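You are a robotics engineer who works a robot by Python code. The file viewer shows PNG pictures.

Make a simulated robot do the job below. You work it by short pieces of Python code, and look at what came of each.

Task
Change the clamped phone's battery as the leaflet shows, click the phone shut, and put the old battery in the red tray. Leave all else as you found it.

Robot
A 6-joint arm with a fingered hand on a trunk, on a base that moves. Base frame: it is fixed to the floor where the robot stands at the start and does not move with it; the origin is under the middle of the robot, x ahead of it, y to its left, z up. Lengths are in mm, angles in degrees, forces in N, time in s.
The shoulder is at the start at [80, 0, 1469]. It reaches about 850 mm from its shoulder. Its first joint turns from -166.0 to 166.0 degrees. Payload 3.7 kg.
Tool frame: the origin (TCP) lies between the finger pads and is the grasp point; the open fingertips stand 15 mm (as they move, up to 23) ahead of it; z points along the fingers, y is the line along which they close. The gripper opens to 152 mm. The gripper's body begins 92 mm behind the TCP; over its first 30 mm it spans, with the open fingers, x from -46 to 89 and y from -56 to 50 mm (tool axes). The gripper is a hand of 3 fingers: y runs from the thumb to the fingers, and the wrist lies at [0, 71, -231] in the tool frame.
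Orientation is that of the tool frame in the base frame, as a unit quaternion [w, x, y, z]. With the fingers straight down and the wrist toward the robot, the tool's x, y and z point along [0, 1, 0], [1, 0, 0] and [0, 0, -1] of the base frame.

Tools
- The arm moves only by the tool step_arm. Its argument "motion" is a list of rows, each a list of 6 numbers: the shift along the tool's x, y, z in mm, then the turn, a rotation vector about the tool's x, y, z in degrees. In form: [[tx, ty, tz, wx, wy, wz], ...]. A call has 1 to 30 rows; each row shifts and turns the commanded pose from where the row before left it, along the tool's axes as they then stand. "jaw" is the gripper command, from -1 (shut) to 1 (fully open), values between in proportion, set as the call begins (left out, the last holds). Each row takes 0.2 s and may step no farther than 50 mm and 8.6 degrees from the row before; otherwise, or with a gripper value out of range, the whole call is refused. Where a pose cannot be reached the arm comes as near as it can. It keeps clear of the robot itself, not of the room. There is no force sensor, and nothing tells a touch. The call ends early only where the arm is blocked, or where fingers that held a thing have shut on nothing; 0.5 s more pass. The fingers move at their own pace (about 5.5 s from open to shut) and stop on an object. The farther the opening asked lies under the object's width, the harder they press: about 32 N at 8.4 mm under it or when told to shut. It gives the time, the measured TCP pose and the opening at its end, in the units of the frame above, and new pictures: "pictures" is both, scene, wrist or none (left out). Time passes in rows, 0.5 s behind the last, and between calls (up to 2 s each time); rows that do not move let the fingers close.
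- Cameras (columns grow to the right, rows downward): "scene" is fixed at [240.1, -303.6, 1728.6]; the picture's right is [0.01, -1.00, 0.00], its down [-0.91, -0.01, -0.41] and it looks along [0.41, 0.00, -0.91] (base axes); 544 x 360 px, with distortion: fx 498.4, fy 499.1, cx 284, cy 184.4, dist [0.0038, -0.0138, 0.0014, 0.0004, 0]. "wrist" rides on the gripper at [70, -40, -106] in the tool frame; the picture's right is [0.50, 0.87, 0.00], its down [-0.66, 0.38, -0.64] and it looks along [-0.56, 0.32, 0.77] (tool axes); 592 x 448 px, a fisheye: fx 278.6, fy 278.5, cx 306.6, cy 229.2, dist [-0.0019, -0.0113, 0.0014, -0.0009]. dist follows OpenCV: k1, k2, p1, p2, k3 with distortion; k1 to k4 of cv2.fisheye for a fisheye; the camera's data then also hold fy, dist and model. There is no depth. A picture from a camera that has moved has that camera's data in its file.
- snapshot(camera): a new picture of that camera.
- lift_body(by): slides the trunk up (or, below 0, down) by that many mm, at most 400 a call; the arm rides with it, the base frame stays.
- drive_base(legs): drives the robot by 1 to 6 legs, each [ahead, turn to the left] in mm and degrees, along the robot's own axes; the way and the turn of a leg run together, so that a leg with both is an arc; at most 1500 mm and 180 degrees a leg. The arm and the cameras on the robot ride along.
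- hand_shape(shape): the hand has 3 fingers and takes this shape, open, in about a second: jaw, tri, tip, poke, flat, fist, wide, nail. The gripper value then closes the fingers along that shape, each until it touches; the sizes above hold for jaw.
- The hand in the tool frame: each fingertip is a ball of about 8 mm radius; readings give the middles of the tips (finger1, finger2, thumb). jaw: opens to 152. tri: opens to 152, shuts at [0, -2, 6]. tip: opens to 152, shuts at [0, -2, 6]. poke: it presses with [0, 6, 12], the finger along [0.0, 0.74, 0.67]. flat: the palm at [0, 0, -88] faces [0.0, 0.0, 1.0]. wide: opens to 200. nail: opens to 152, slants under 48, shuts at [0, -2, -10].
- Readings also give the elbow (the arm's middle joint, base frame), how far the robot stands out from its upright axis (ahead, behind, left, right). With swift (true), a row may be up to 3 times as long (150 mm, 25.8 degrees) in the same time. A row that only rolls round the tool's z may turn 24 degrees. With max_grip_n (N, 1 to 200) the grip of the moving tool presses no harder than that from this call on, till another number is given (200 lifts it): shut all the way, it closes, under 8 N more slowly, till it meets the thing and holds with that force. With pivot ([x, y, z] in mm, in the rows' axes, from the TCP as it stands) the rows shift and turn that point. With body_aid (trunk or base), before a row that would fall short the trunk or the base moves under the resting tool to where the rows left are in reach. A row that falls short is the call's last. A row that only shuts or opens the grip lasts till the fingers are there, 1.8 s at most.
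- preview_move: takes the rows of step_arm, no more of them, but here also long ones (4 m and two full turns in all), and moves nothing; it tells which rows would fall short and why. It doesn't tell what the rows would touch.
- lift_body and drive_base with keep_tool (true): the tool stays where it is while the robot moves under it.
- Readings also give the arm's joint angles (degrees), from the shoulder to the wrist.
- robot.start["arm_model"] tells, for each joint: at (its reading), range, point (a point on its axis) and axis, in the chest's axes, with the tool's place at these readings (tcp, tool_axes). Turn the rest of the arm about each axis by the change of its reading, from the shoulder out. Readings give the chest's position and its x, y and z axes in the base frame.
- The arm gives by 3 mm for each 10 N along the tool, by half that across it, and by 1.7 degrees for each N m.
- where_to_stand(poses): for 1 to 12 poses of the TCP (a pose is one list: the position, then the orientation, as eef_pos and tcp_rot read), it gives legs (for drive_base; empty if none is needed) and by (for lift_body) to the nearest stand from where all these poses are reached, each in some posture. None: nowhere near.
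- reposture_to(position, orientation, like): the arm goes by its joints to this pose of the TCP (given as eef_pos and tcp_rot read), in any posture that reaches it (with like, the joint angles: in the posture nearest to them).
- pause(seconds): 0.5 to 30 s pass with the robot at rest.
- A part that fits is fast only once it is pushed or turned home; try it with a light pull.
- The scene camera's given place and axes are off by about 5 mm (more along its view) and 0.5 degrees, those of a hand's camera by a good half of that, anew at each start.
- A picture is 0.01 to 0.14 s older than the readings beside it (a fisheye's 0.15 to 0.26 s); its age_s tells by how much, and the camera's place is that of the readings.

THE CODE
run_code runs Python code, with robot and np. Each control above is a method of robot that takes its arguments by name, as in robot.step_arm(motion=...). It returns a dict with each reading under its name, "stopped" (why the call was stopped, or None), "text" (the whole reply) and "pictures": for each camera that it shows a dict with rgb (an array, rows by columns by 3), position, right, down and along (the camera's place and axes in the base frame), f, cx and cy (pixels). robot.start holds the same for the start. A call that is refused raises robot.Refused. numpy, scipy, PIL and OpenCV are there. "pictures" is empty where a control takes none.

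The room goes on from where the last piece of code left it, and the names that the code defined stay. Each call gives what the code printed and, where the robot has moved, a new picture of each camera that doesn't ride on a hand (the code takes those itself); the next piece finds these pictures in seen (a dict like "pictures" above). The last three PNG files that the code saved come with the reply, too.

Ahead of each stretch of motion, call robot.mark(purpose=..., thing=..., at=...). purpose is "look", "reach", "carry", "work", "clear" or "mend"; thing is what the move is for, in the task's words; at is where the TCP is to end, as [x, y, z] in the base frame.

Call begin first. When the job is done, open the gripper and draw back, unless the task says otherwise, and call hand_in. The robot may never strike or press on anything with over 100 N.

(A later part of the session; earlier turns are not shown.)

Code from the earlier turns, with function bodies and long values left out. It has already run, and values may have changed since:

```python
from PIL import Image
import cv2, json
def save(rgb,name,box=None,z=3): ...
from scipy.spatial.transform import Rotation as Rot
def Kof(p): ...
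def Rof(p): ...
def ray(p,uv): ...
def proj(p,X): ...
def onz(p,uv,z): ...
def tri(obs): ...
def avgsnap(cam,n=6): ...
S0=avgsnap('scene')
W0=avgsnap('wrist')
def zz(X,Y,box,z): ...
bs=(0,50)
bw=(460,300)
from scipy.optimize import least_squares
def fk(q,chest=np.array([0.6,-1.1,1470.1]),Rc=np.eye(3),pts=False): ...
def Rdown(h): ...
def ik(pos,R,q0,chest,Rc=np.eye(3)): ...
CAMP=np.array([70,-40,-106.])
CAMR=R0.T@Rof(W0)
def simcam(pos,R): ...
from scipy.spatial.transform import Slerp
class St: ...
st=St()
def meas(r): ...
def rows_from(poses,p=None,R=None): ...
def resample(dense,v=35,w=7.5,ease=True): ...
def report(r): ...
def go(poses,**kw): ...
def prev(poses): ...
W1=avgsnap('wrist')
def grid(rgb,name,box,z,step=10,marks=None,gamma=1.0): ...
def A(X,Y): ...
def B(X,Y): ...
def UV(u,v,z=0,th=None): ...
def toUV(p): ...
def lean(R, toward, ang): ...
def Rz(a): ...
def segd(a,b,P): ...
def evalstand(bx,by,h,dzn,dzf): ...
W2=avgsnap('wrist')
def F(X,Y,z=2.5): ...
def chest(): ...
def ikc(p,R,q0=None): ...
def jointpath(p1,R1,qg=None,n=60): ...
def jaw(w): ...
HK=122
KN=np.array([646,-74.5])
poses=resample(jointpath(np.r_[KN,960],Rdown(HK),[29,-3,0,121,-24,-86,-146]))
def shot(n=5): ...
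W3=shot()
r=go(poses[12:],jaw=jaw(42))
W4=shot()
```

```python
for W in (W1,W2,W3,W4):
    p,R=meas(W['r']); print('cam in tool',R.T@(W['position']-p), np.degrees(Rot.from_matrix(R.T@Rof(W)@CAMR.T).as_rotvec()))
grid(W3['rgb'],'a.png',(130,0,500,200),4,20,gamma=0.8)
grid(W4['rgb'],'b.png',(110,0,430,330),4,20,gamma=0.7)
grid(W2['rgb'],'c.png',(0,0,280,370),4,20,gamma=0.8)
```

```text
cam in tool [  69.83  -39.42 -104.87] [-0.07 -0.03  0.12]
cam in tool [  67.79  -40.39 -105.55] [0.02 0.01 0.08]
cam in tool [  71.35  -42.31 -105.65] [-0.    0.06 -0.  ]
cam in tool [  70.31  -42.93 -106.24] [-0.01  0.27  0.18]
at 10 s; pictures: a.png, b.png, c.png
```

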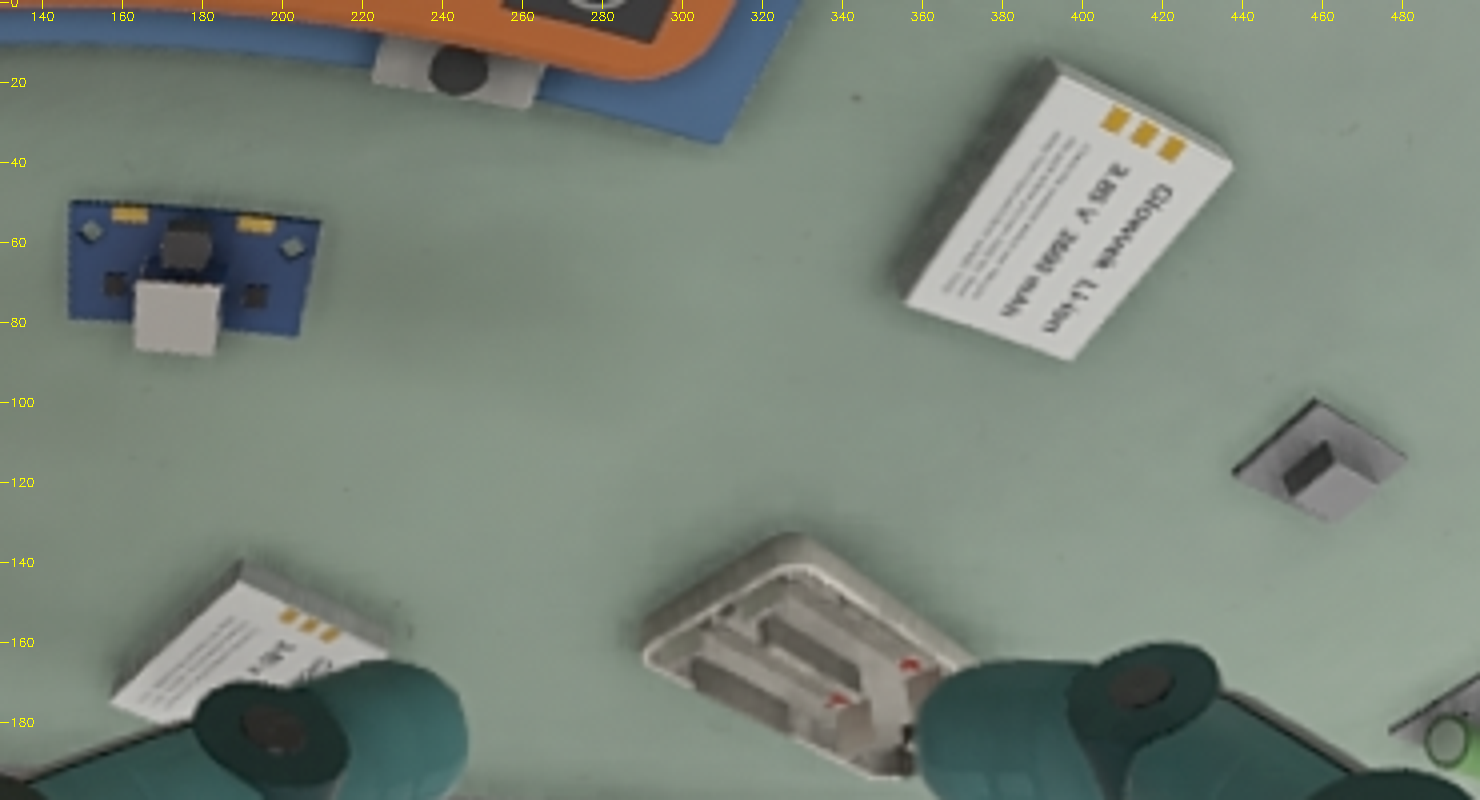

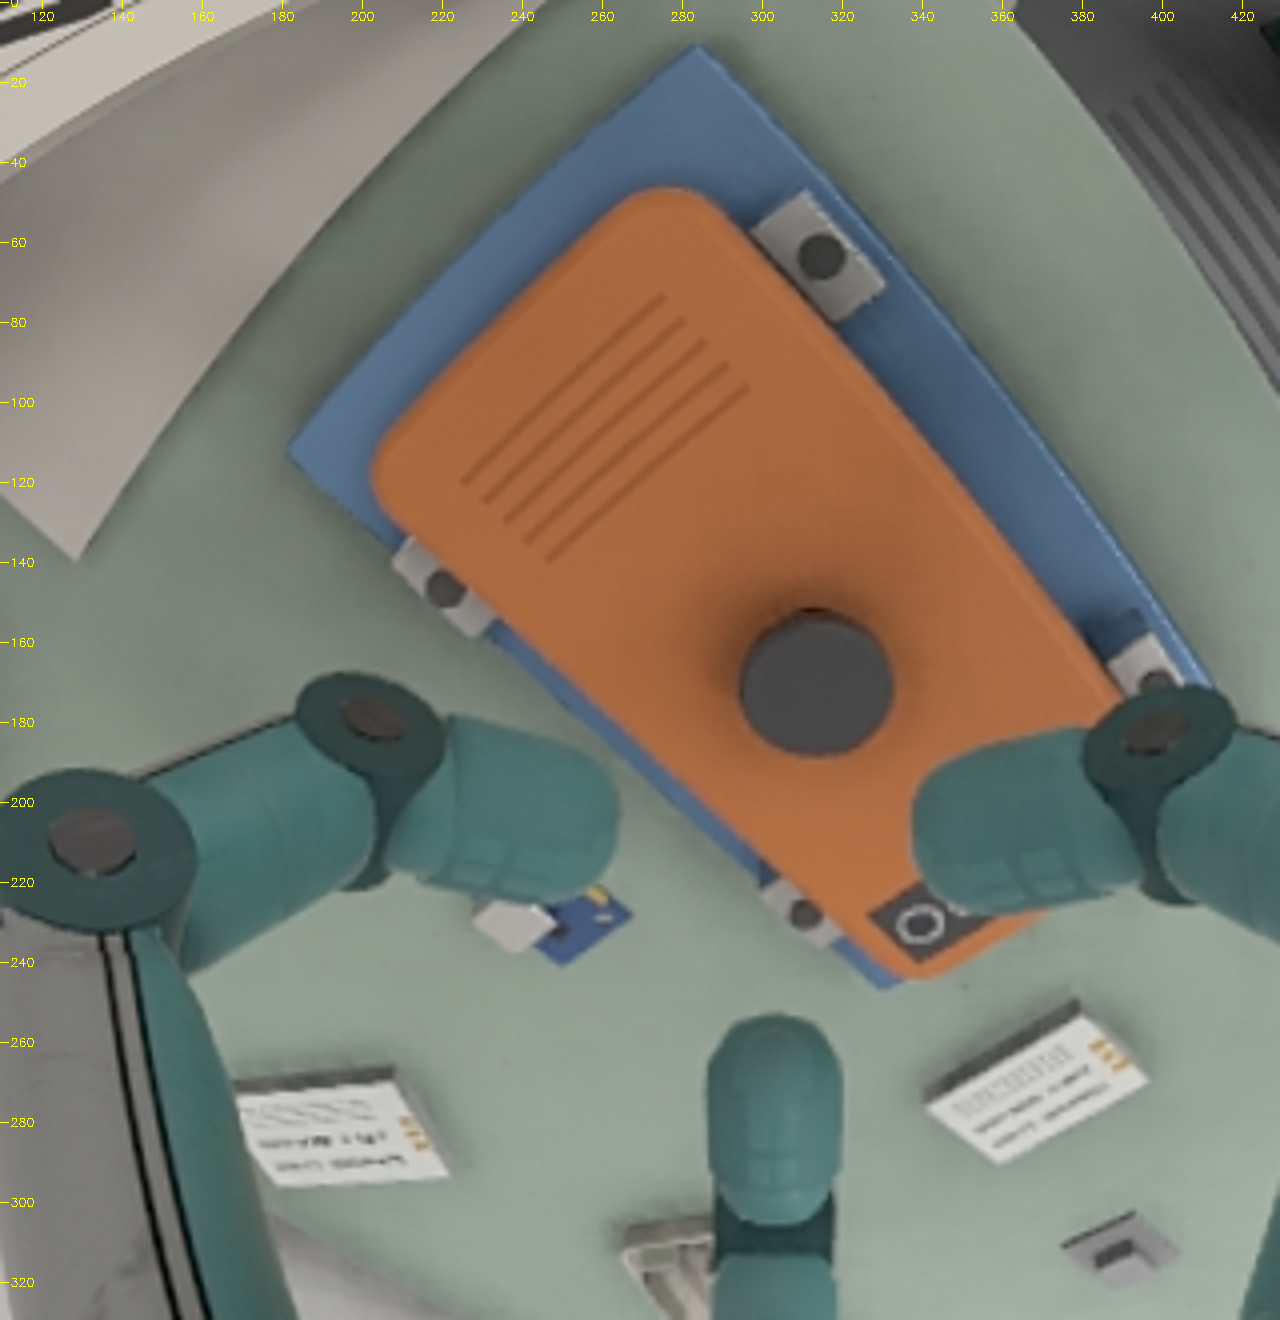

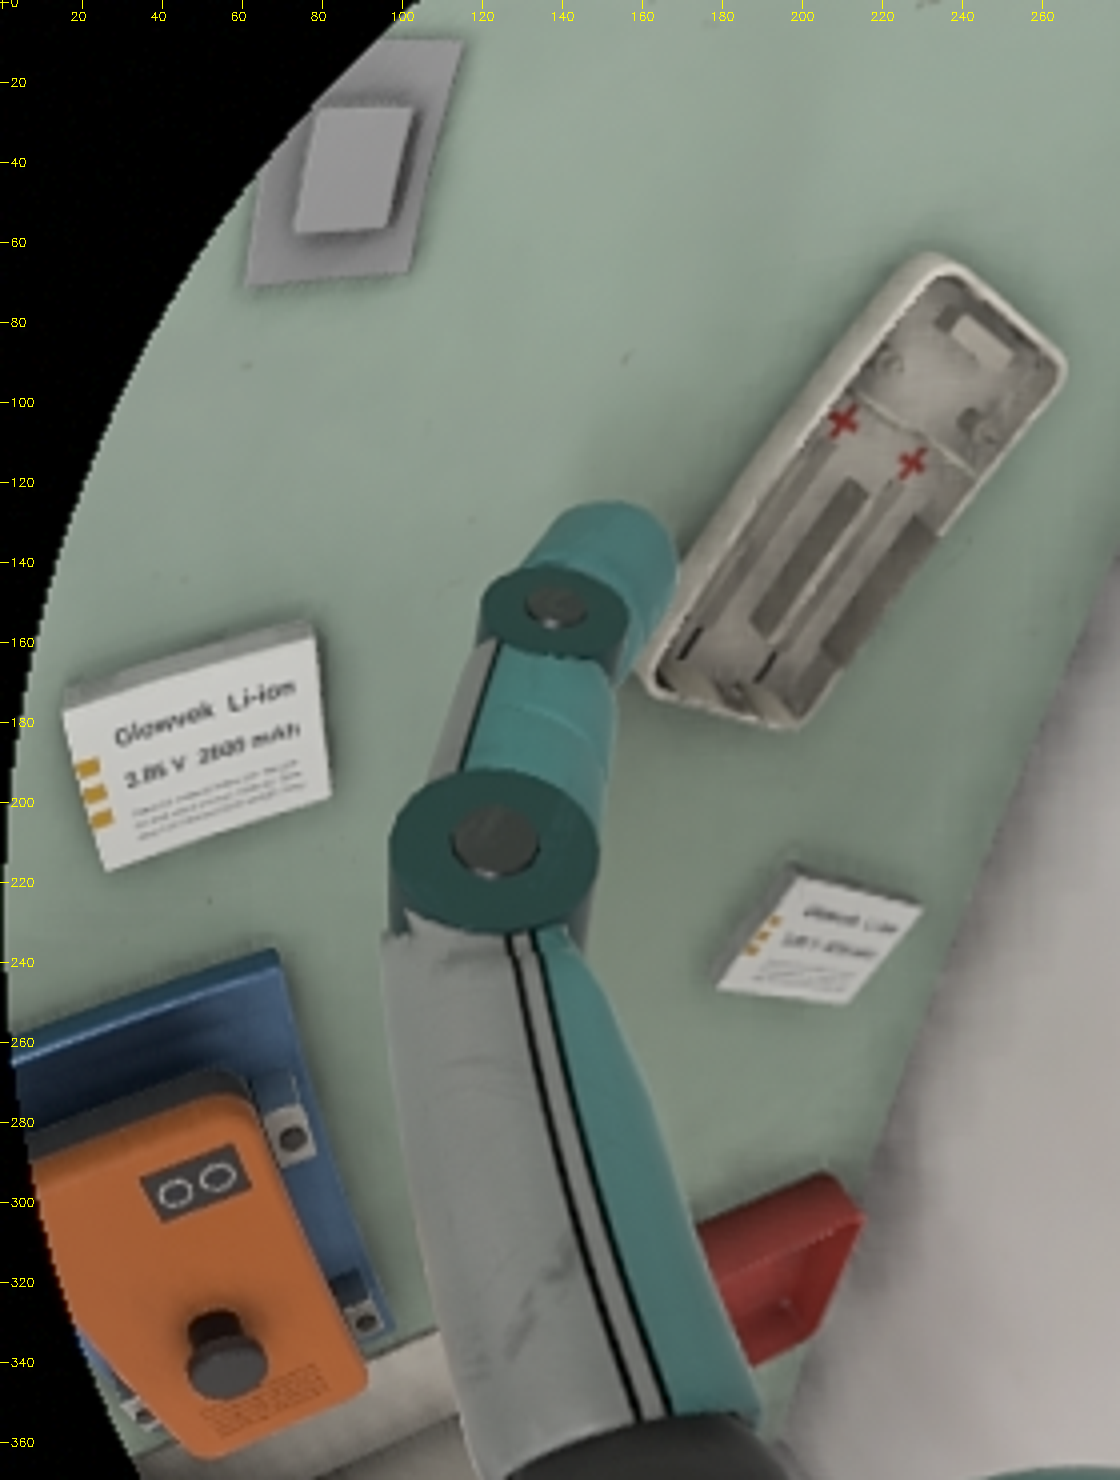

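```python
def camtcp(W):
    R=Rof(W)@CAMR.T; return W['position']-R@CAMP,R
for W in (W3,W4): print('cam-derived minus cmd',camtcp(W)[0]-W['cmd'][0],np.degrees(Rot.from_matrix(camtcp(W)[1]@W['cmd'][1].T).as_rotvec()),'eef minus cmd',meas(W['r'])[0]-W['cmd'][0])
print(camtcp(W2)[0]-meas(W2['r'])[0])
a3=lambda X,Y: zz(X,Y,(130,0),4); a4=lambda X,Y: zz(X,Y,(110,0),4); a2=lambda X,Y: zz(X,Y,(0,0),4); s0=lambda X,Y: zz(X,Y,bs,5); w0=lambda X,Y: zz(X,Y,bw,7)
V=dict(W0=W0,W1=W1,W2=W2,W3=W3,W4=W4,S=S0)
OBS={
'b1a':dict(W1=B(252,152),W2=a2(62,710),W3=a3(1234,167),W4=a4(1150,1081),S=s0(336,674)),
'b1b':dict(W1=B(530,180),W2=a2(316,636),W3=a3(1072,361),W4=a4(1000,1165),S=s0(324,547)),
'b1c':dict(W1=B(442,424),W2=a2(332,796),W3=a3(904,302),W4=a4(924,1105),S=s0(424,528)),
'b1d':dict(W1=B(170,438),W2=a2(107,873),W3=a3(1060,73),W4=a4(1083,1014),S=s0(438,652)),
'b1p':dict(W1=B(229,297),W2=a2(95,794),W3=a3(1144,134),W4=a4(1109,1055)),
'b2a':dict(W1=B(735,760),W2=a2(797,875),W4=a4(452,1176),S=s0(570,215)),
'b2b':dict(W1=B(805,878),W2=a2(925,906),W4=a4(277,1187),S=s0(645,88)),
'b2c':dict(W1=B(676,1043),W2=a2(847,1004),S=s0(744,113)),
'b2d':dict(W1=B(593,940),W2=a2(717,989),W3=a3(241,580),W4=a4(395,1079),S=s0(674,246)),
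'b2p':dict(W1=B(671,857),W2=a2(762,935),W3=a3(309,626),W4=a4(415,1134)),
'scrFL':dict(W2=a2(292,1138),W3=a3(459,70),W4=a4(805,914),S=s0(645,532)),
'scrFR':dict(W2=a2(366,1322),W4=a4(444,589),S=s0(917,483)),
'scrNR':dict(W1=A(251,909),W4=a4(821,256),S=s0(948,695)),
'scrNL':dict(W1=A(343,452),S=s0(664,747)),
'plFL':dict(W1=A(790,92),W2=a2(279,963),W3=a3(720,145),W4=a4(884,991),S=s0(540,548)),
'plFR':dict(W2=a2(394,1331),W4=a4(286,453),S=s0(1030,460)),
'plNR':dict(W1=A(152,1020),W4=a4(698,42),S=s0(1071,710)),
'plNL':dict(W1=A(285,175),W0=w0(757,370),S=s0(562,806)),
'knob':dict(W0=w0(487,835),W1=A(577,705),W2=a2(227,1370),W4=a4(817,686),S=s0(779,585)),
'foot':dict(W1=A(665,803),W4=a4(77,562)),
'speck':dict(W2=a2(209,900),W3=a3(856,98),W4=a4(966,986)),
'usb1':dict(W3=a3(322,220),W4=a4(635,915),W1=A(793,302)),
'usb2':dict(W3=a3(299,337),W4=a4(561,967),W1=A(870,283)),
'chip1':dict(W2=a2(247,284),W3=a3(1317,401),W4=a4(1134,1214)),
'chip2':dict(W2=a2(409,271),W3=a3(1236,473),W4=a4(1063,1247)),
'chip3':dict(W2=a2(463,41),W4=a4(1112,1286)),
'camFL':dict(W1=A(765,280),W2=a2(234,1143),W3=a3(652,44),W4=a4(918,964)),
'clNL':dict(W0=w0(625,578),W1=A(327,392)),'clNL2':dict(W0=w0(510,645),W1=A(303,515),W4=a4(1151,631)),
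}
TIPS=[('W4',0,a4(912+88,822)),('W4',1,a4(775,1013+65)),('W4',2,a4(620-88,815))]
def setcam(W,pos,R):
    c=dict(W); c['position']=pos; c['right'],c['down'],c['along']=R.T; return c
def rv(x): return Rot.from_rotvec(np.radians(x)).as_matrix()
def corr(W,m,d=np.zeros(6)):
    p,R=camtcp(W); R=rv(d[3:])@R; p=p+d[:3]
    return setcam(W,p+R@(CAMP+m[:3]),R@rv(m[3:])@CAMR)
def bundle(usetips=0,verbose=True):
    names=list(V); pn=list(OBS); X0=np.array([tri([(V[k],uv) for k,uv in OBS[n].items()])[0] for n in pn])
    def cams(x):
        C={}
        for i,k in enumerate(names):
            d=x[6+6*i:12+6*i]
            C[k]=setcam(S0,S0['position']+d[:3],rv(d[3:])@Rof(S0)) if k=='S' else corr(V[k],x[:6],d)
        return C
    per={k:[(j,OBS[n][k]) for j,n in enumerate(pn) if k in OBS[n]] for k in names}
    def res(x):
        C=cams(x); X=x[6+6*len(names):].reshape(-1,3); r=[x[:3]/3,x[3:6]/0.3]
        for i,k in enumerate(names):
            d=x[6+6*i:12+6*i]; r+=[d[:3]/(7 if k=='S' else 0.6),d[3:]/(0.5 if k=='S' else 0.12)]
            if per[k]: r.append(((proj(C[k],X[[a[0] for a in per[k]]])-np.array([a[1] for a in per[k]]))/0.4).ravel())
        if usetips:
            for k,i,uv in TIPS:
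                c=setcam(W0,CAMP+x[:3],rv(x[3:6])@CAMR); r.append((proj(c,V[k]['r']['fingertips'][i])[0]-uv)/1.5)
        return np.concatenate(r)
    s=least_squares(res,np.r_[np.zeros(6+6*len(names)),X0.ravel()],loss='soft_l1',f_scale=1.5)
    x=s.x; C=cams(x); X=dict(zip(pn,x[6+6*len(names):].reshape(-1,3)))
    sd=np.sqrt(np.diag(np.linalg.inv(s.jac.T@s.jac)))
    print('mount',x[:6],'sd',sd[:6],'rms',np.sqrt(np.mean(s.fun**2)))
    if verbose:
        for i,k in enumerate(names): print(k,x[6+6*i:12+6*i])
        for n in pn: print(n,X[n].round(1),toUV(X[n]).round(1)[:2],{k:round(float(np.linalg.norm(proj(C[k],X[n])[0]-uv)),1) for k,uv in OBS[n].items()})
    return x[:6],C,X
M,C,X=bundle(0)
c=setcam(W0,CAMP+M[:3],rv(M[3:])@CAMR)
for k,i,uv in TIPS: print(proj(c,V[k]['r']['fingertips'][i])[0],uv)
M2,C2,X2=bundle(1,False); print(X2['knob'],X2['speck'])
```

```text
cam-derived minus cmd [-0.88 -0.14 -4.11] [0.12 0.09 0.11] eef minus cmd [ 0.03  1.86 -2.44]
cam-derived minus cmd [ 2.87 -2.52 -1.2 ] [ 0.08  0.3  -0.13] eef minus cmd [ 1.8  0.5 -1.1]
[ 0.35 -2.16 -0.86]
mount [ 3.39 -1.73 -2.18 -0.01  0.02 -0.13] sd [0.67 1.24 2.11 0.1  0.12 0.13] rms 0.5520656658512944
W0 [ 0.06 -0.1  -0.08  0.02  0.05 -0.02]
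W1 [-0.02 -0.17 -0.52 -0.08  0.09  0.08]
W2 [ 0.31  0.55 -0.28 -0.02 -0.07  0.21]
W3 [ 0.17 -0.61  0.39  0.06  0.   -0.18]
W4 [-0.69  0.32  0.59  0.1  -0.01 -0.05]
S [  6.81   0.72 -12.17  -0.3    0.08   0.03]
b1a [625.1 101.  866. ] [632.4 -31.2] {'W1': 0.1, 'W2': 0.2, 'W3': 0.3, 'W4': 0.1, 'S': 0.3}
b1b [676.6 114.8 866.3] [685.7 -28.4] {'W1': 0.3, 'W2': 0.1, 'W3': 0.4, 'W4': 0.1, 'S': 0.4}
b1c [686.1  78.3 865.9] [687.4 -66. ] {'W1': 0.5, 'W2': 0.3, 'W3': 0.3, 'W4': 0.4, 'S': 0.1}
b1d [634.6  64.3 866.5] [634.1 -69. ] {'W1': 0.2, 'W2': 0.4, 'W3': 0.0, 'W4': 0.2, 'S': 0.4}
b1p [632.6  83.3 866.7] [636.1 -50. ] {'W1': 0.3, 'W2': 0.2, 'W3': 0.2, 'W4': 0.1}
b2a [829.5  42.9 865.4] [ 820.3 -130.5] {'W1': 0.2, 'W2': 0.3, 'W4': 0.2, 'S': 0.4}
b2b [894.2  22.5 864.9] [ 879.3 -163.9] {'W1': 0.3, 'W2': 0.2, 'W4': 0.2, 'S': 0.3}
b2c [880.5 -21.5 865.3] [ 856.8 -204.1] {'W1': 0.2, 'W2': 0.1, 'S': 0.3}
b2d [815.4   0.1 865.6] [ 797.6 -169.5] {'W1': 0.2, 'W2': 0.9, 'W3': 0.3, 'W4': 0.7, 'S': 0.3}
b2p [825.5  20.4 866.2] [ 811.7 -151.7] {'W1': 0.1, 'W2': 0.2, 'W3': 0.3, 'W4': 0.2}
scrFL [677.8 -10.8 880.2] [ 660.7 -151.5] {'W2': 0.4, 'W3': 0.2, 'W4': 0.1, 'S': 0.3}
scrFR [ 700.1 -112.   880.3] [ 661.5 -255.1] {'W2': 0.3, 'W4': 0.3, 'S': 0.3}
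scrNR [ 612.1 -131.   879.5] [ 571.5 -255.4] {'W1': 0.2, 'W4': 0.1, 'S': 0.1}
scrNL [590.  -30.2 880. ] [ 570.8 -152.2] {'W1': 0.1, 'S': 0.2}
plFL [677.6  32.4 865.2] [ 669.5 -109.2] {'W1': 0.4, 'W2': 0.3, 'W3': 0.0, 'W4': 0.1, 'S': 0.4}
plFR [ 717.1 -150.9  866.6] [ 670.1 -296.7] {'W2': 0.3, 'W4': 0.2, 'S': 0.4}
plNR [ 611.9 -174.2  865.9] [ 562.3 -297.6] {'W1': 0.2, 'W4': 0.1, 'S': 0.2}
plNL [572.8   8.6 865.2] [ 562.1 -110.6] {'W1': 0.4, 'W0': 0.2, 'S': 0.2}
knob [644.6 -71.1 903.7] [ 615.7 -203.6] {'W0': 0.5, 'W1': 0.2, 'W2': 0.3, 'W4': 0.1, 'S': 0.1}
foot [ 779.8 -163.   860.8] [ 728.9 -321.6] {'W1': 0.0, 'W4': 0.0}
speck [660.5  47.2 858.5] [655.8 -91.2] {'W2': 0.1, 'W3': 0.3, 'W4': 0.3}
usb1 [722.3 -14.9 859.6] [ 703.5 -164.7] {'W3': 0.1, 'W4': 0.1, 'W1': 0.2}
usb2 [749.   -9.1 859. ] [ 730.7 -164.6] {'W3': 0.0, 'W4': 0.2, 'W1': 0.3}
chip1 [647.5 174.7 859.9] [669.7  36.3] {'W2': 0.0, 'W3': 0.2, 'W4': 0.3}
chip2 [675.7 180.9 859.9] [698.5  36.4] {'W2': 0.4, 'W3': 0.5, 'W4': 0.1}
chip3 [667.3 219.1 859.7] [698.3  75.5] {'W2': 0.1, 'W4': 0.1}
camFL [659.1   6.  890.2] [ 645.9 -131.2] {'W1': 0.5, 'W2': 0.4, 'W3': 0.1, 'W4': 0.2}
clNL [582.7 -20.4 879.1] [ 565.7 -141.1] {'W0': 0.4, 'W1': 0.5}
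clNL2 [587.3 -41.4 879.1] [ 565.8 -162.6] {'W0': 0.4, 'W1': 0.4, 'W4': 0.1}
[361.73 207.83] (359.5, 205.0)
[304.85 269.67] (303.25, 269.0)
[248.63 203.71] (242.5, 203.25)
mount [ 3.77 -0.72 -3.02 -0.01  0.01 -0.07] sd [0.52 0.48 0.71 0.1  0.12 0.12] rms 0.5834331915616744
[643.99 -70.59 904.83] [659.97  47.56 859.77]
at 10 s; pictures: none, as the robot has not moved
```

```python
def sphere_outline(c,X,r,n=40):
    d=np.array(X,float)-c['position']; L=np.linalg.norm(d); d/=L; a=np.cross(d,[0,0,1.]); a/=np.linalg.norm(a); b=np.cross(d,a); s=r/L
    t=np.linspace(0,2*np.pi,n); return proj(c,c['position']+100*(np.sqrt(1-s*s)*d+s*(np.cos(t)[:,None]*a+np.sin(t)[:,None]*b)))
def toolcam(m): return setcam(W0,CAMP+m[:3],rv(m[3:])@CAMR)
c=toolcam(M2)
grid(W4['rgb'],'a.png',(170,150,430,330),6,20,[sphere_outline(c,t,8) for t in W4['r']['fingertips']],gamma=0.6)
grid(W3['rgb'],'b.png',(170,150,430,330),6,20,[sphere_outline(c,t,8) for t in W3['r']['fingertips']],gamma=0.6)
grid(W0['rgb'],'c.png',(100,110,510,350),4,20,[sphere_outline(c,t,8) for t in robot.start['fingertips']],gamma=0.6)
```

```text
at 10 s; pictures: a.png, b.png, c.png
```

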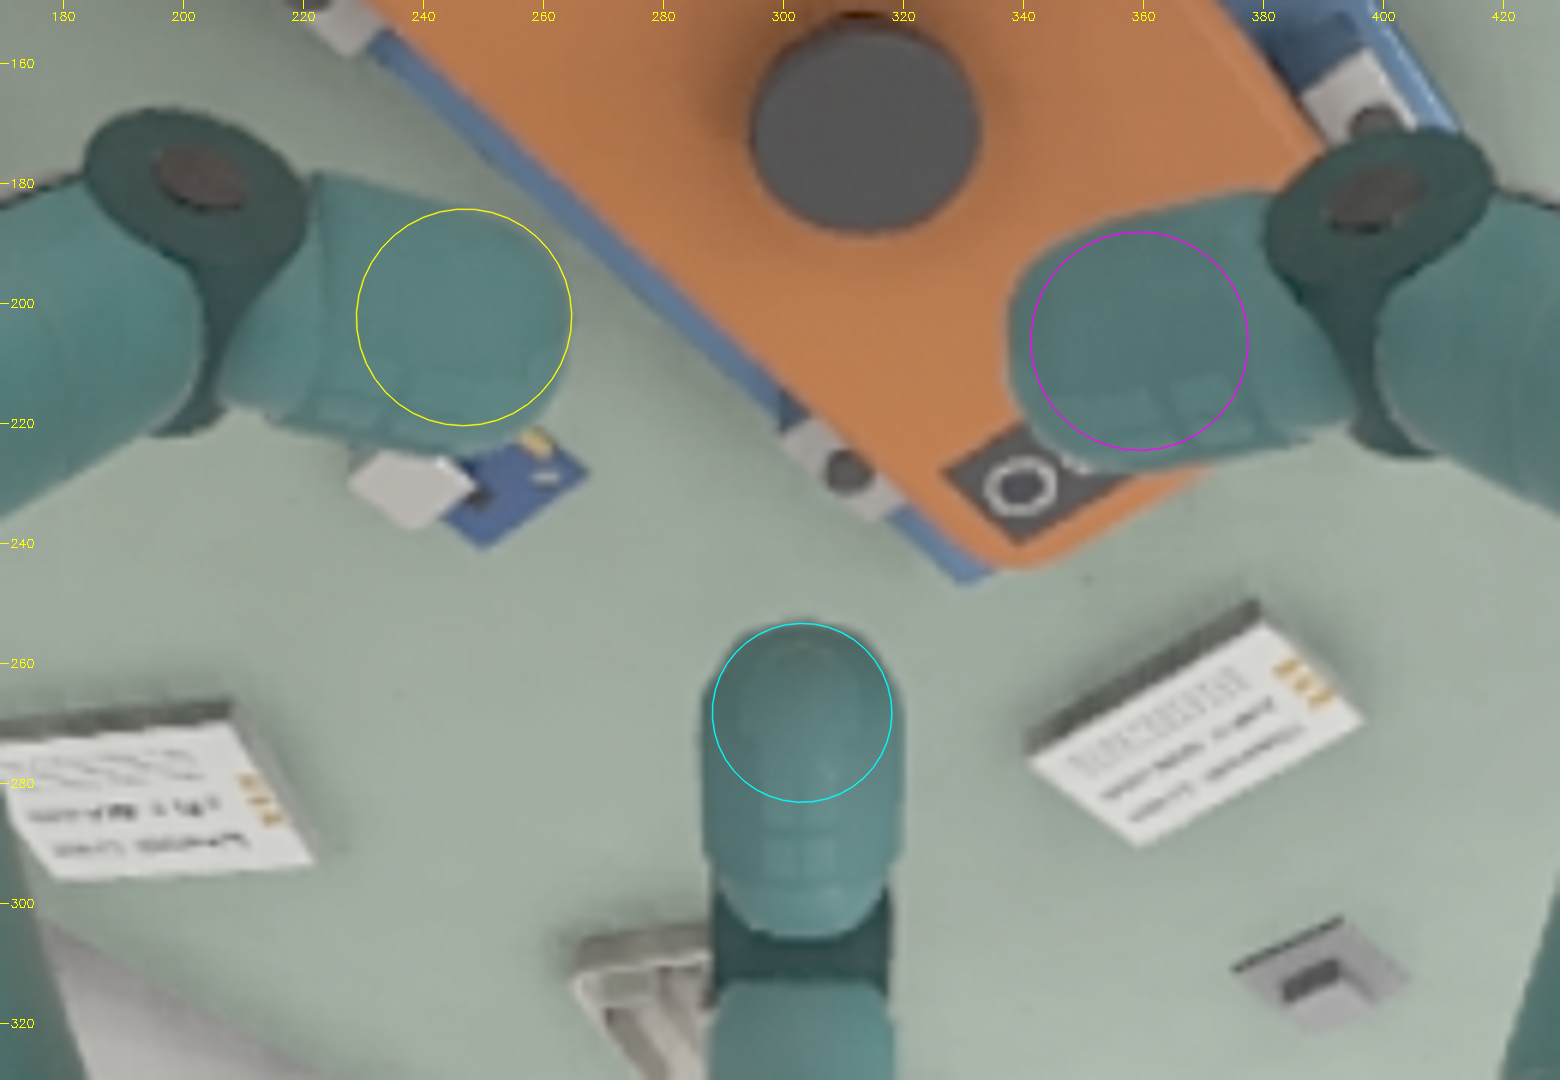

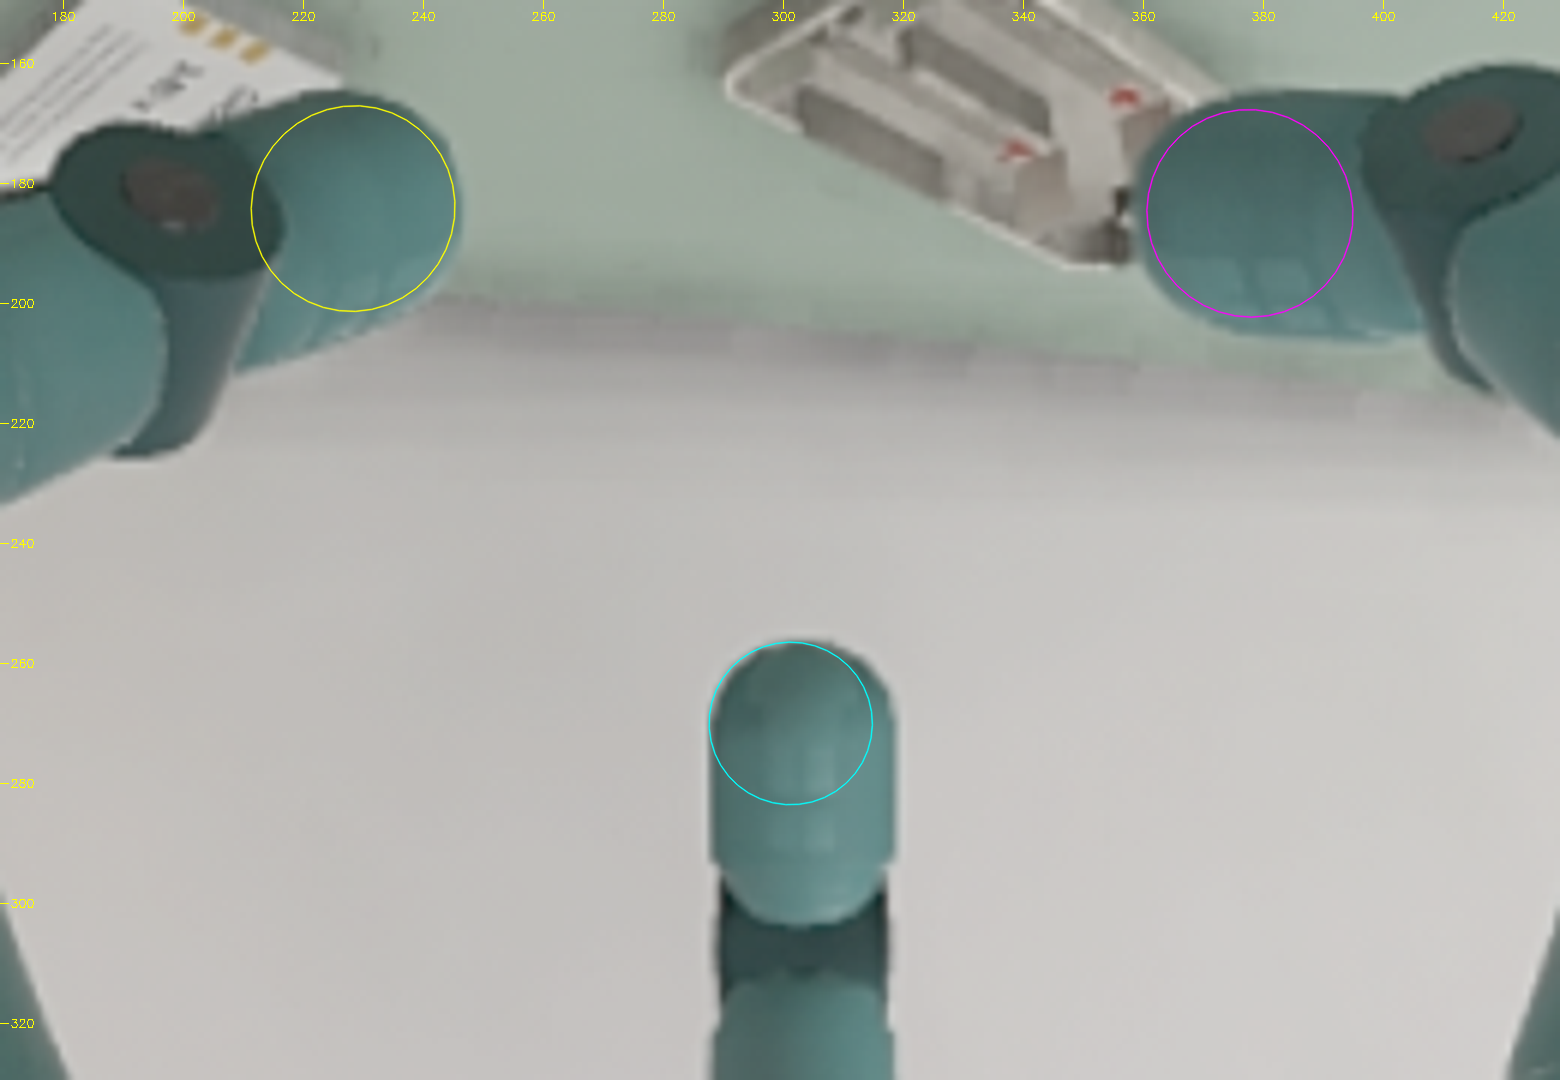

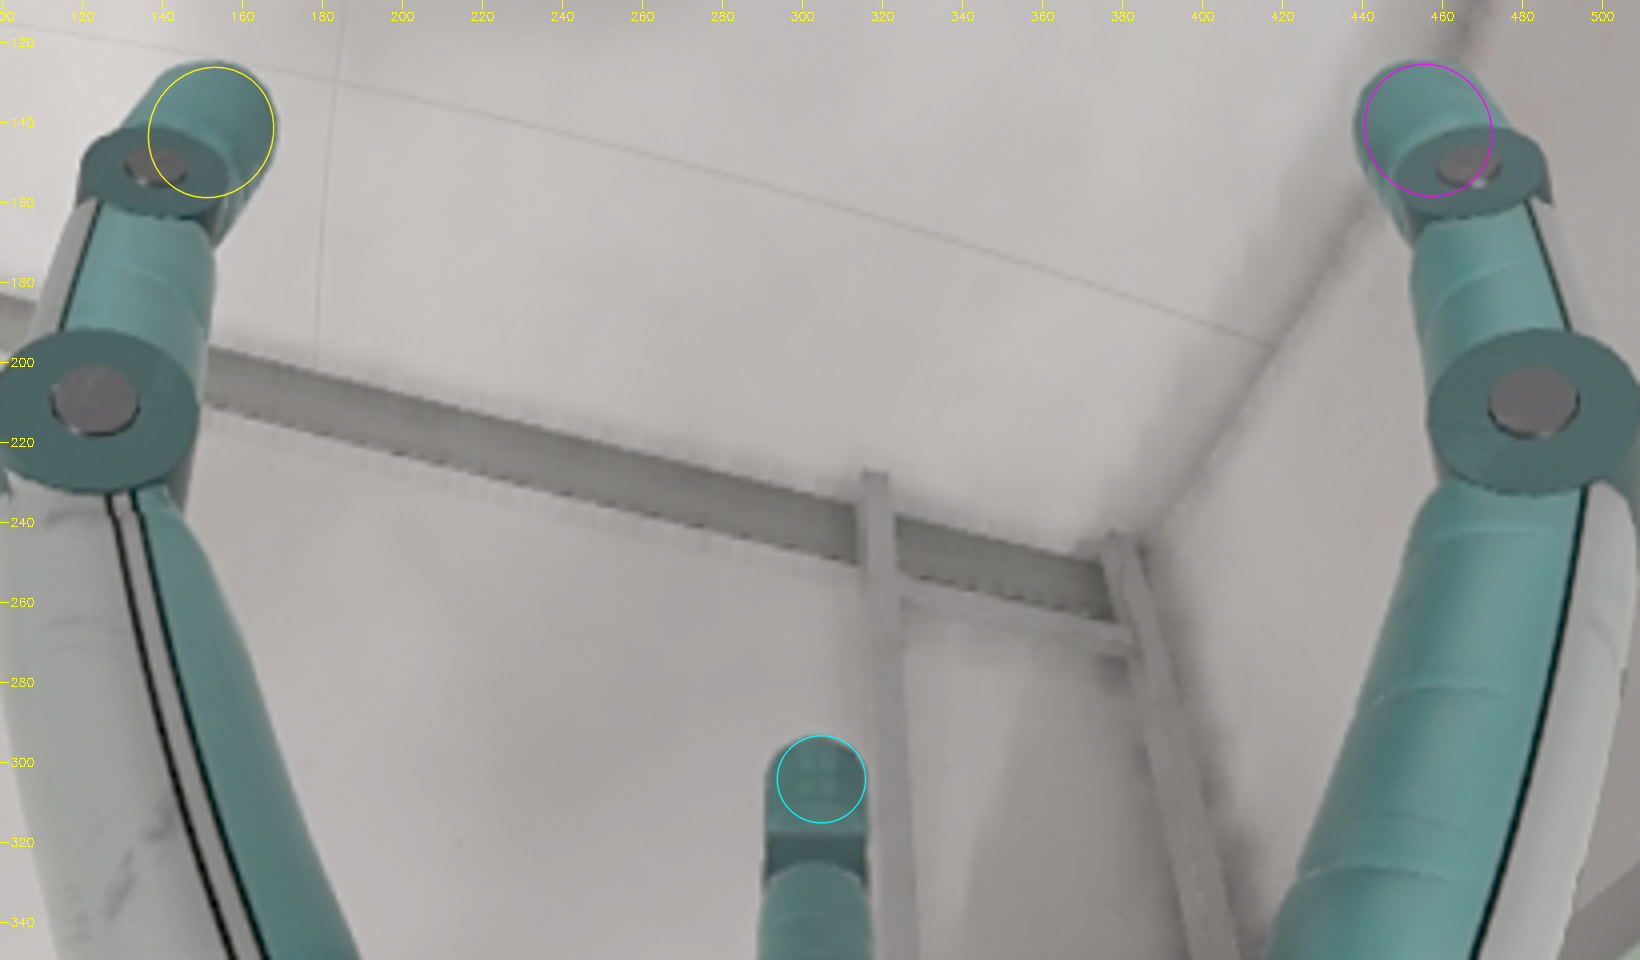

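```python
M=M2; MAP=X2; CAMS=C2
def tcp_of(c):
    R=Rof(c)@(rv(M[3:])@CAMR).T; return c['position']-R@(CAMP+M[:3]),R
pt,Rt=tcp_of(CAMS['W4']); st.off=pt-st.p; st.roff=Rt@st.R.T
print('true',pt,'off',st.off,np.degrees(Rot.from_matrix(st.roff).as_rotvec()))
for k in ('scrFL','scrFR','scrNL','scrNR','camFL','knob','speck','b1a','b2a','b2b','b2c','b2d'): print(k,MAP[k].round(1),toUV(MAP[k]).round(1))
def line(p1,R1=None,n=30,p0=None,R0=None):
    p0=st.p if p0 is None else p0; R0=st.R if R0 is None else R0; R1=R0 if R1 is None else R1
    sl=Slerp([0,1],Rot.from_matrix([R0,R1])); return [(p0+(np.array(p1)-p0)*t,sl(t).as_matrix()) for t in np.linspace(0,1,n)]
def ortho(c,z,u0,u1,v0,v1,s=5,gamma=1.0):
    # picture from above: up is +u, left is +v
    vs=v1-(np.arange(int((v1-v0)*s))+.5)/s; us=u1-(np.arange(int((u1-u0)*s))+.5)/s
    U,Vv=np.meshgrid(us,vs,indexing='ij'); P=UV(U.ravel(),Vv.ravel(),np.full(U.size,z)).T
    px=proj(c,P).astype(np.float32).reshape(*U.shape,2)
    im=cv2.remap(c['rgb'],px[...,0],px[...,1],cv2.INTER_CUBIC); return (255*(im/255.)**gamma).astype(np.uint8)
def orthosave(c,z,box,name,s=8,gamma=0.7,step=10,marks=()):
    u0,u1,v0,v1=box; im=ortho(c,z,*box,s,gamma).copy()
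    for v in range(int(np.ceil(v0/step))*step,int(v1)+1,step):
        x=int((v1-v)*s); cv2.line(im,(x,0),(x,8),(255,255,0),1); cv2.putText(im,str(v),(x-16,20),0,0.4,(255,255,0),1)
    for u in range(int(np.ceil(u0/step))*step,int(u1)+1,step):
        y=int((u1-u)*s); cv2.line(im,(0,y),(8,y),(255,255,0),1); cv2.putText(im,str(u),(10,y+4),0,0.4,(255,255,0),1)
    for k,m in enumerate(marks):
        m=np.atleast_2d(m); pts=np.stack([(v1-m[:,1])*s,(u1-m[:,0])*s],1); col=[(255,0,255),(0,255,255),(255,255,0),(0,255,0),(255,0,0)][k%5]
        if len(m)==1: cv2.drawMarker(im,tuple(int(x) for x in pts[0]),col,cv2.MARKER_CROSS,12,1)
        else: cv2.polylines(im,[(pts*16).astype(np.int32)],False,col,1,cv2.LINE_AA,4)
    Image.fromarray(im).save(name)
LM=[(MAP[n],k) for n in OBS for k in ('W3','W4') if k in OBS[n] and n not in('knob','camFL','speck','clNL2')]
def localize(W,c0=None,verbose=False,half=7,srch=5,s=4):
    c=corr(W,M) if c0 is None else setcam(W,c0['position'],Rof(c0)); p0,R0=c['position'].copy(),Rof(c)
    for it in range(2):
        obs=[]
        for Xw,k in LM:
            px=proj(c,Xw)[0]
            if not(10<px[0]<582 and 6<px[1]<360): continue
            u,v,z=toUV(Xw); T=ortho(CAMS[k],z,u-half,u+half+1e-6,v-half,v+half+1e-6,s); h=half+srch; I=ortho(c,z,u-h,u+h+1e-6,v-h,v+h+1e-6,s)
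            m=cv2.matchTemplate(I,T,cv2.TM_CCOEFF_NORMED); _,mx,_,(x,y)=cv2.minMaxLoc(m)
            if mx<0.8 or min(x,y)<1 or x>=m.shape[1]-1 or y>=m.shape[0]-1: continue
            dx=.5*(m[y,x-1]-m[y,x+1])/(m[y,x-1]-2*mx+m[y,x+1]); dy=.5*(m[y-1,x]-m[y+1,x])/(m[y-1,x]-2*mx+m[y+1,x])
            obs.append((Xw,proj(c,UV(u-((y+dy)/s-srch),v-((x+dx)/s-srch),z))[0],mx))
        if len(obs)<3: print('few landmarks',len(obs)); break
        Xs=np.array([o[0] for o in obs]); px=np.array([o[1] for o in obs]); sg=np.array([0.2+3*(1-o[2]) for o in obs])[:,None]
        f=lambda x: setcam(W,p0+x[:3],rv(x[3:])@R0)
        sol=least_squares(lambda x: np.r_[((proj(f(x),Xs)-px)/sg).ravel(),x[:3]/1.5,x[3:]/0.2],np.zeros(6),loss='cauchy',f_scale=1.5); c=f(sol.x)
    else:
        e=np.linalg.norm(proj(c,Xs)-px,axis=1); print('landmarks',len(obs),'median px',np.median(e).round(2),'corr',sol.x.round(2))
    pt,Rt=tcp_of(c); c['tcp']=pt; c['Rt']=Rt
    if 'cmd' in W: print('true tcp',pt.round(2),'uv',toUV(pt).round(2),'off',(pt-W['cmd'][0]).round(2),'roff',np.degrees(Rot.from_matrix(Rt@W['cmd'][1].T).as_rotvec()).round(2))
    return c
tgt=np.r_[MAP['knob'][:2],891.5]-st.off
poses=resample(line(tgt,st.R),v=np.linspace(22,7,30))
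robot.mark(purpose='reach',thing="the knob of the phone's cover",at=(tgt+st.off).round().tolist())
r=go(poses); W5=shot(); c5=localize(W5); save(W5['rgb'],'a.png',None,2.5)
```

```text
true [648.36 -76.67 959.45] off [ 2.36 -2.17 -0.55] [ 0.19  0.29 -0.19]
scrFL [677.2 -10.4 881.4] [ 660.2 -151.   881.4]
scrFR [ 699.4 -111.4  881.4] [ 660.9 -254.4  881.4]
scrNL [589.5 -29.7 881.2] [ 570.5 -151.7  881.2]
scrNR [ 611.5 -130.4  880.7] [ 571.  -254.7  880.7]
camFL [658.6   6.4 891.5] [ 645.5 -130.7  891.5]
knob [644.  -70.6 904.8] [ 615.2 -202.9  904.8]
speck [660.   47.6 859.8] [655.4 -90.7 859.8]
b1a [624.7 101.3 867.2] [632.1 -30.8 867.2]
b2a [828.8  43.2 866.6] [ 819.7 -130.1  866.6]
b2b [893.4  22.7 866.1] [ 878.6 -163.5  866.1]
b2c [879.6 -21.1 866.5] [ 856.  -203.6  866.5]
b2d [814.7   0.4 866.7] [ 797.  -169.   866.7]
t 12.1 stop None | pos [641.3 -67.  892.3] err [-0.3  1.4  0.3] roterr(base) [ 0.11  0.03 -0.06] w 41.1 tips [[24.8, 14.3, -10.3], [-25.2, 15.3, -9.5], [0.9, -29.2, -8.9]] q [28.9, -7.0, 0.0, 104.0, -28.5, -68.5, -132.4] chest [277.3, 35.7, 1468.6]
landmarks 26 median px 0.23 corr [ 0.01 -2.13  0.65 -0.07  0.26  0.04]
true tcp [641.77 -69.85 892.93] uv [ 613.23 -201.76  892.93] off [ 0.15 -1.44  0.88] roff [ 0.05  0.4  -0.04]
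at 12 s; pictures: scene, a.png
```

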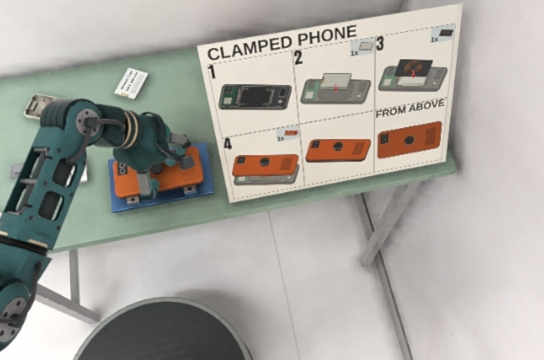

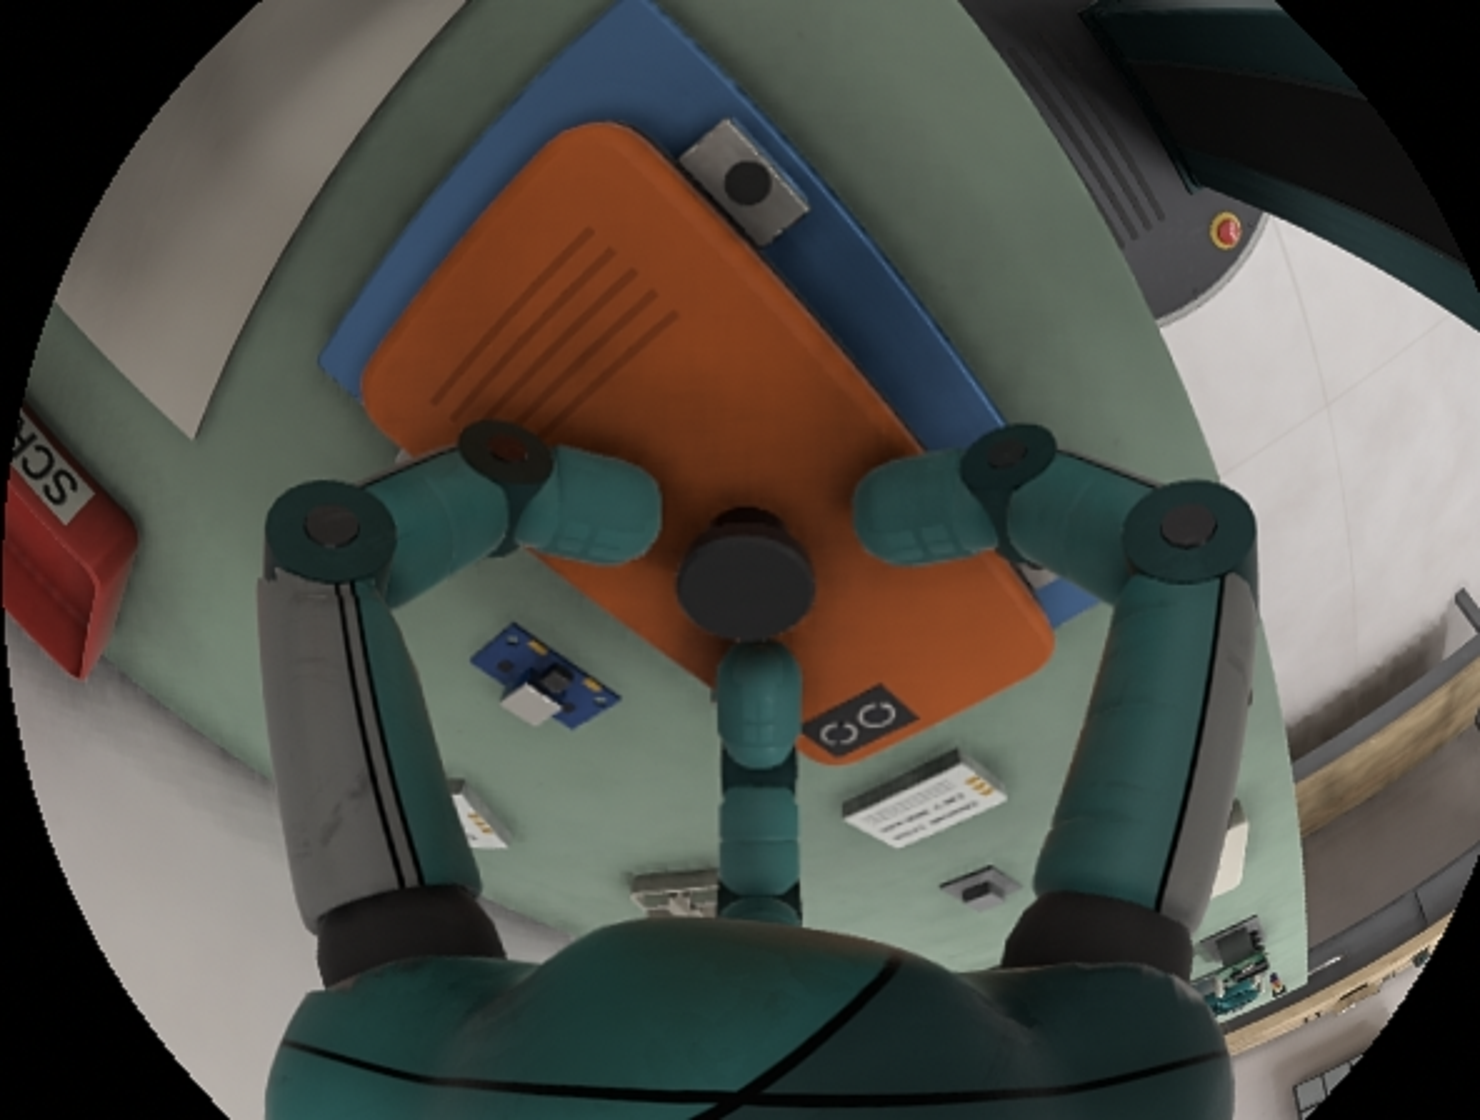

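```python
k5=tri([(c5,F(746,587)),(CAMS['W4'],OBS['knob']['W4']),(CAMS['W2'],OBS['knob']['W2']),(CAMS['W1'],OBS['knob']['W1'])]); print(k5, onz(c5,F(746,587),904.8))
orthosave(c5,891.5,(555,680,-305,-100),'b.png',6)
orthosave(CAMS['W4'],891.5,(555,680,-305,-100),'c.png',6)
d=np.r_[k5[0][:2],890.0]-c5['tcp']; print(d)
r=go([(st.p+d,st.R)])
r=go([(st.p,st.R)],jaw=-1,max_grip_n=20)
W6=shot(); c6=localize(W6); save(W6['rgb'],'a.png',None,2.5)
```

```text
(array([644.03, -70.58, 904.75]), [0.27, 0.05, 0.23, 0.21]) [644.26 -70.38 904.8 ]
[ 2.25 -0.73 -2.93]
t 12.8 stop None | pos [644.5 -68.  890. ] err [0.6 1.1 0.9] roterr(base) [ 0.22  0.06 -0.06] w 41.1 tips [[24.8, 14.3, -10.3], [-25.2, 15.3, -9.5], [0.9, -29.2, -8.9]] q [29.3, -6.6, 0.0, 103.1, -28.4, -67.9, -132.4] chest [277.4, 35.7, 1468.6]
t 14.6 stop None | pos [642.8 -69.  889. ] err [-1.1  0.1 -0.1] roterr(base) [ 0.22  0.06 -0.06] w 20.1 tips [[13.9, 8.0, -10.5], [-14.7, 9.6, -10.1], [0.3, -18.7, -10.9]] q [29.2, -6.7, 0.0, 102.8, -28.4, -67.8, -132.3] chest [277.5, 35.8, 1468.5]
landmarks 22 median px 0.19 corr [ 1.43 -1.27  1.27 -0.08  0.25  0.09]
true tcp [642.97 -70.78 888.95] uv [ 614.2  -202.92  888.95] off [-0.91 -1.64 -0.17] roff [ 0.1   0.51 -0.03]
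at 15 s; pictures: scene, b.png, c.png, a.png
```

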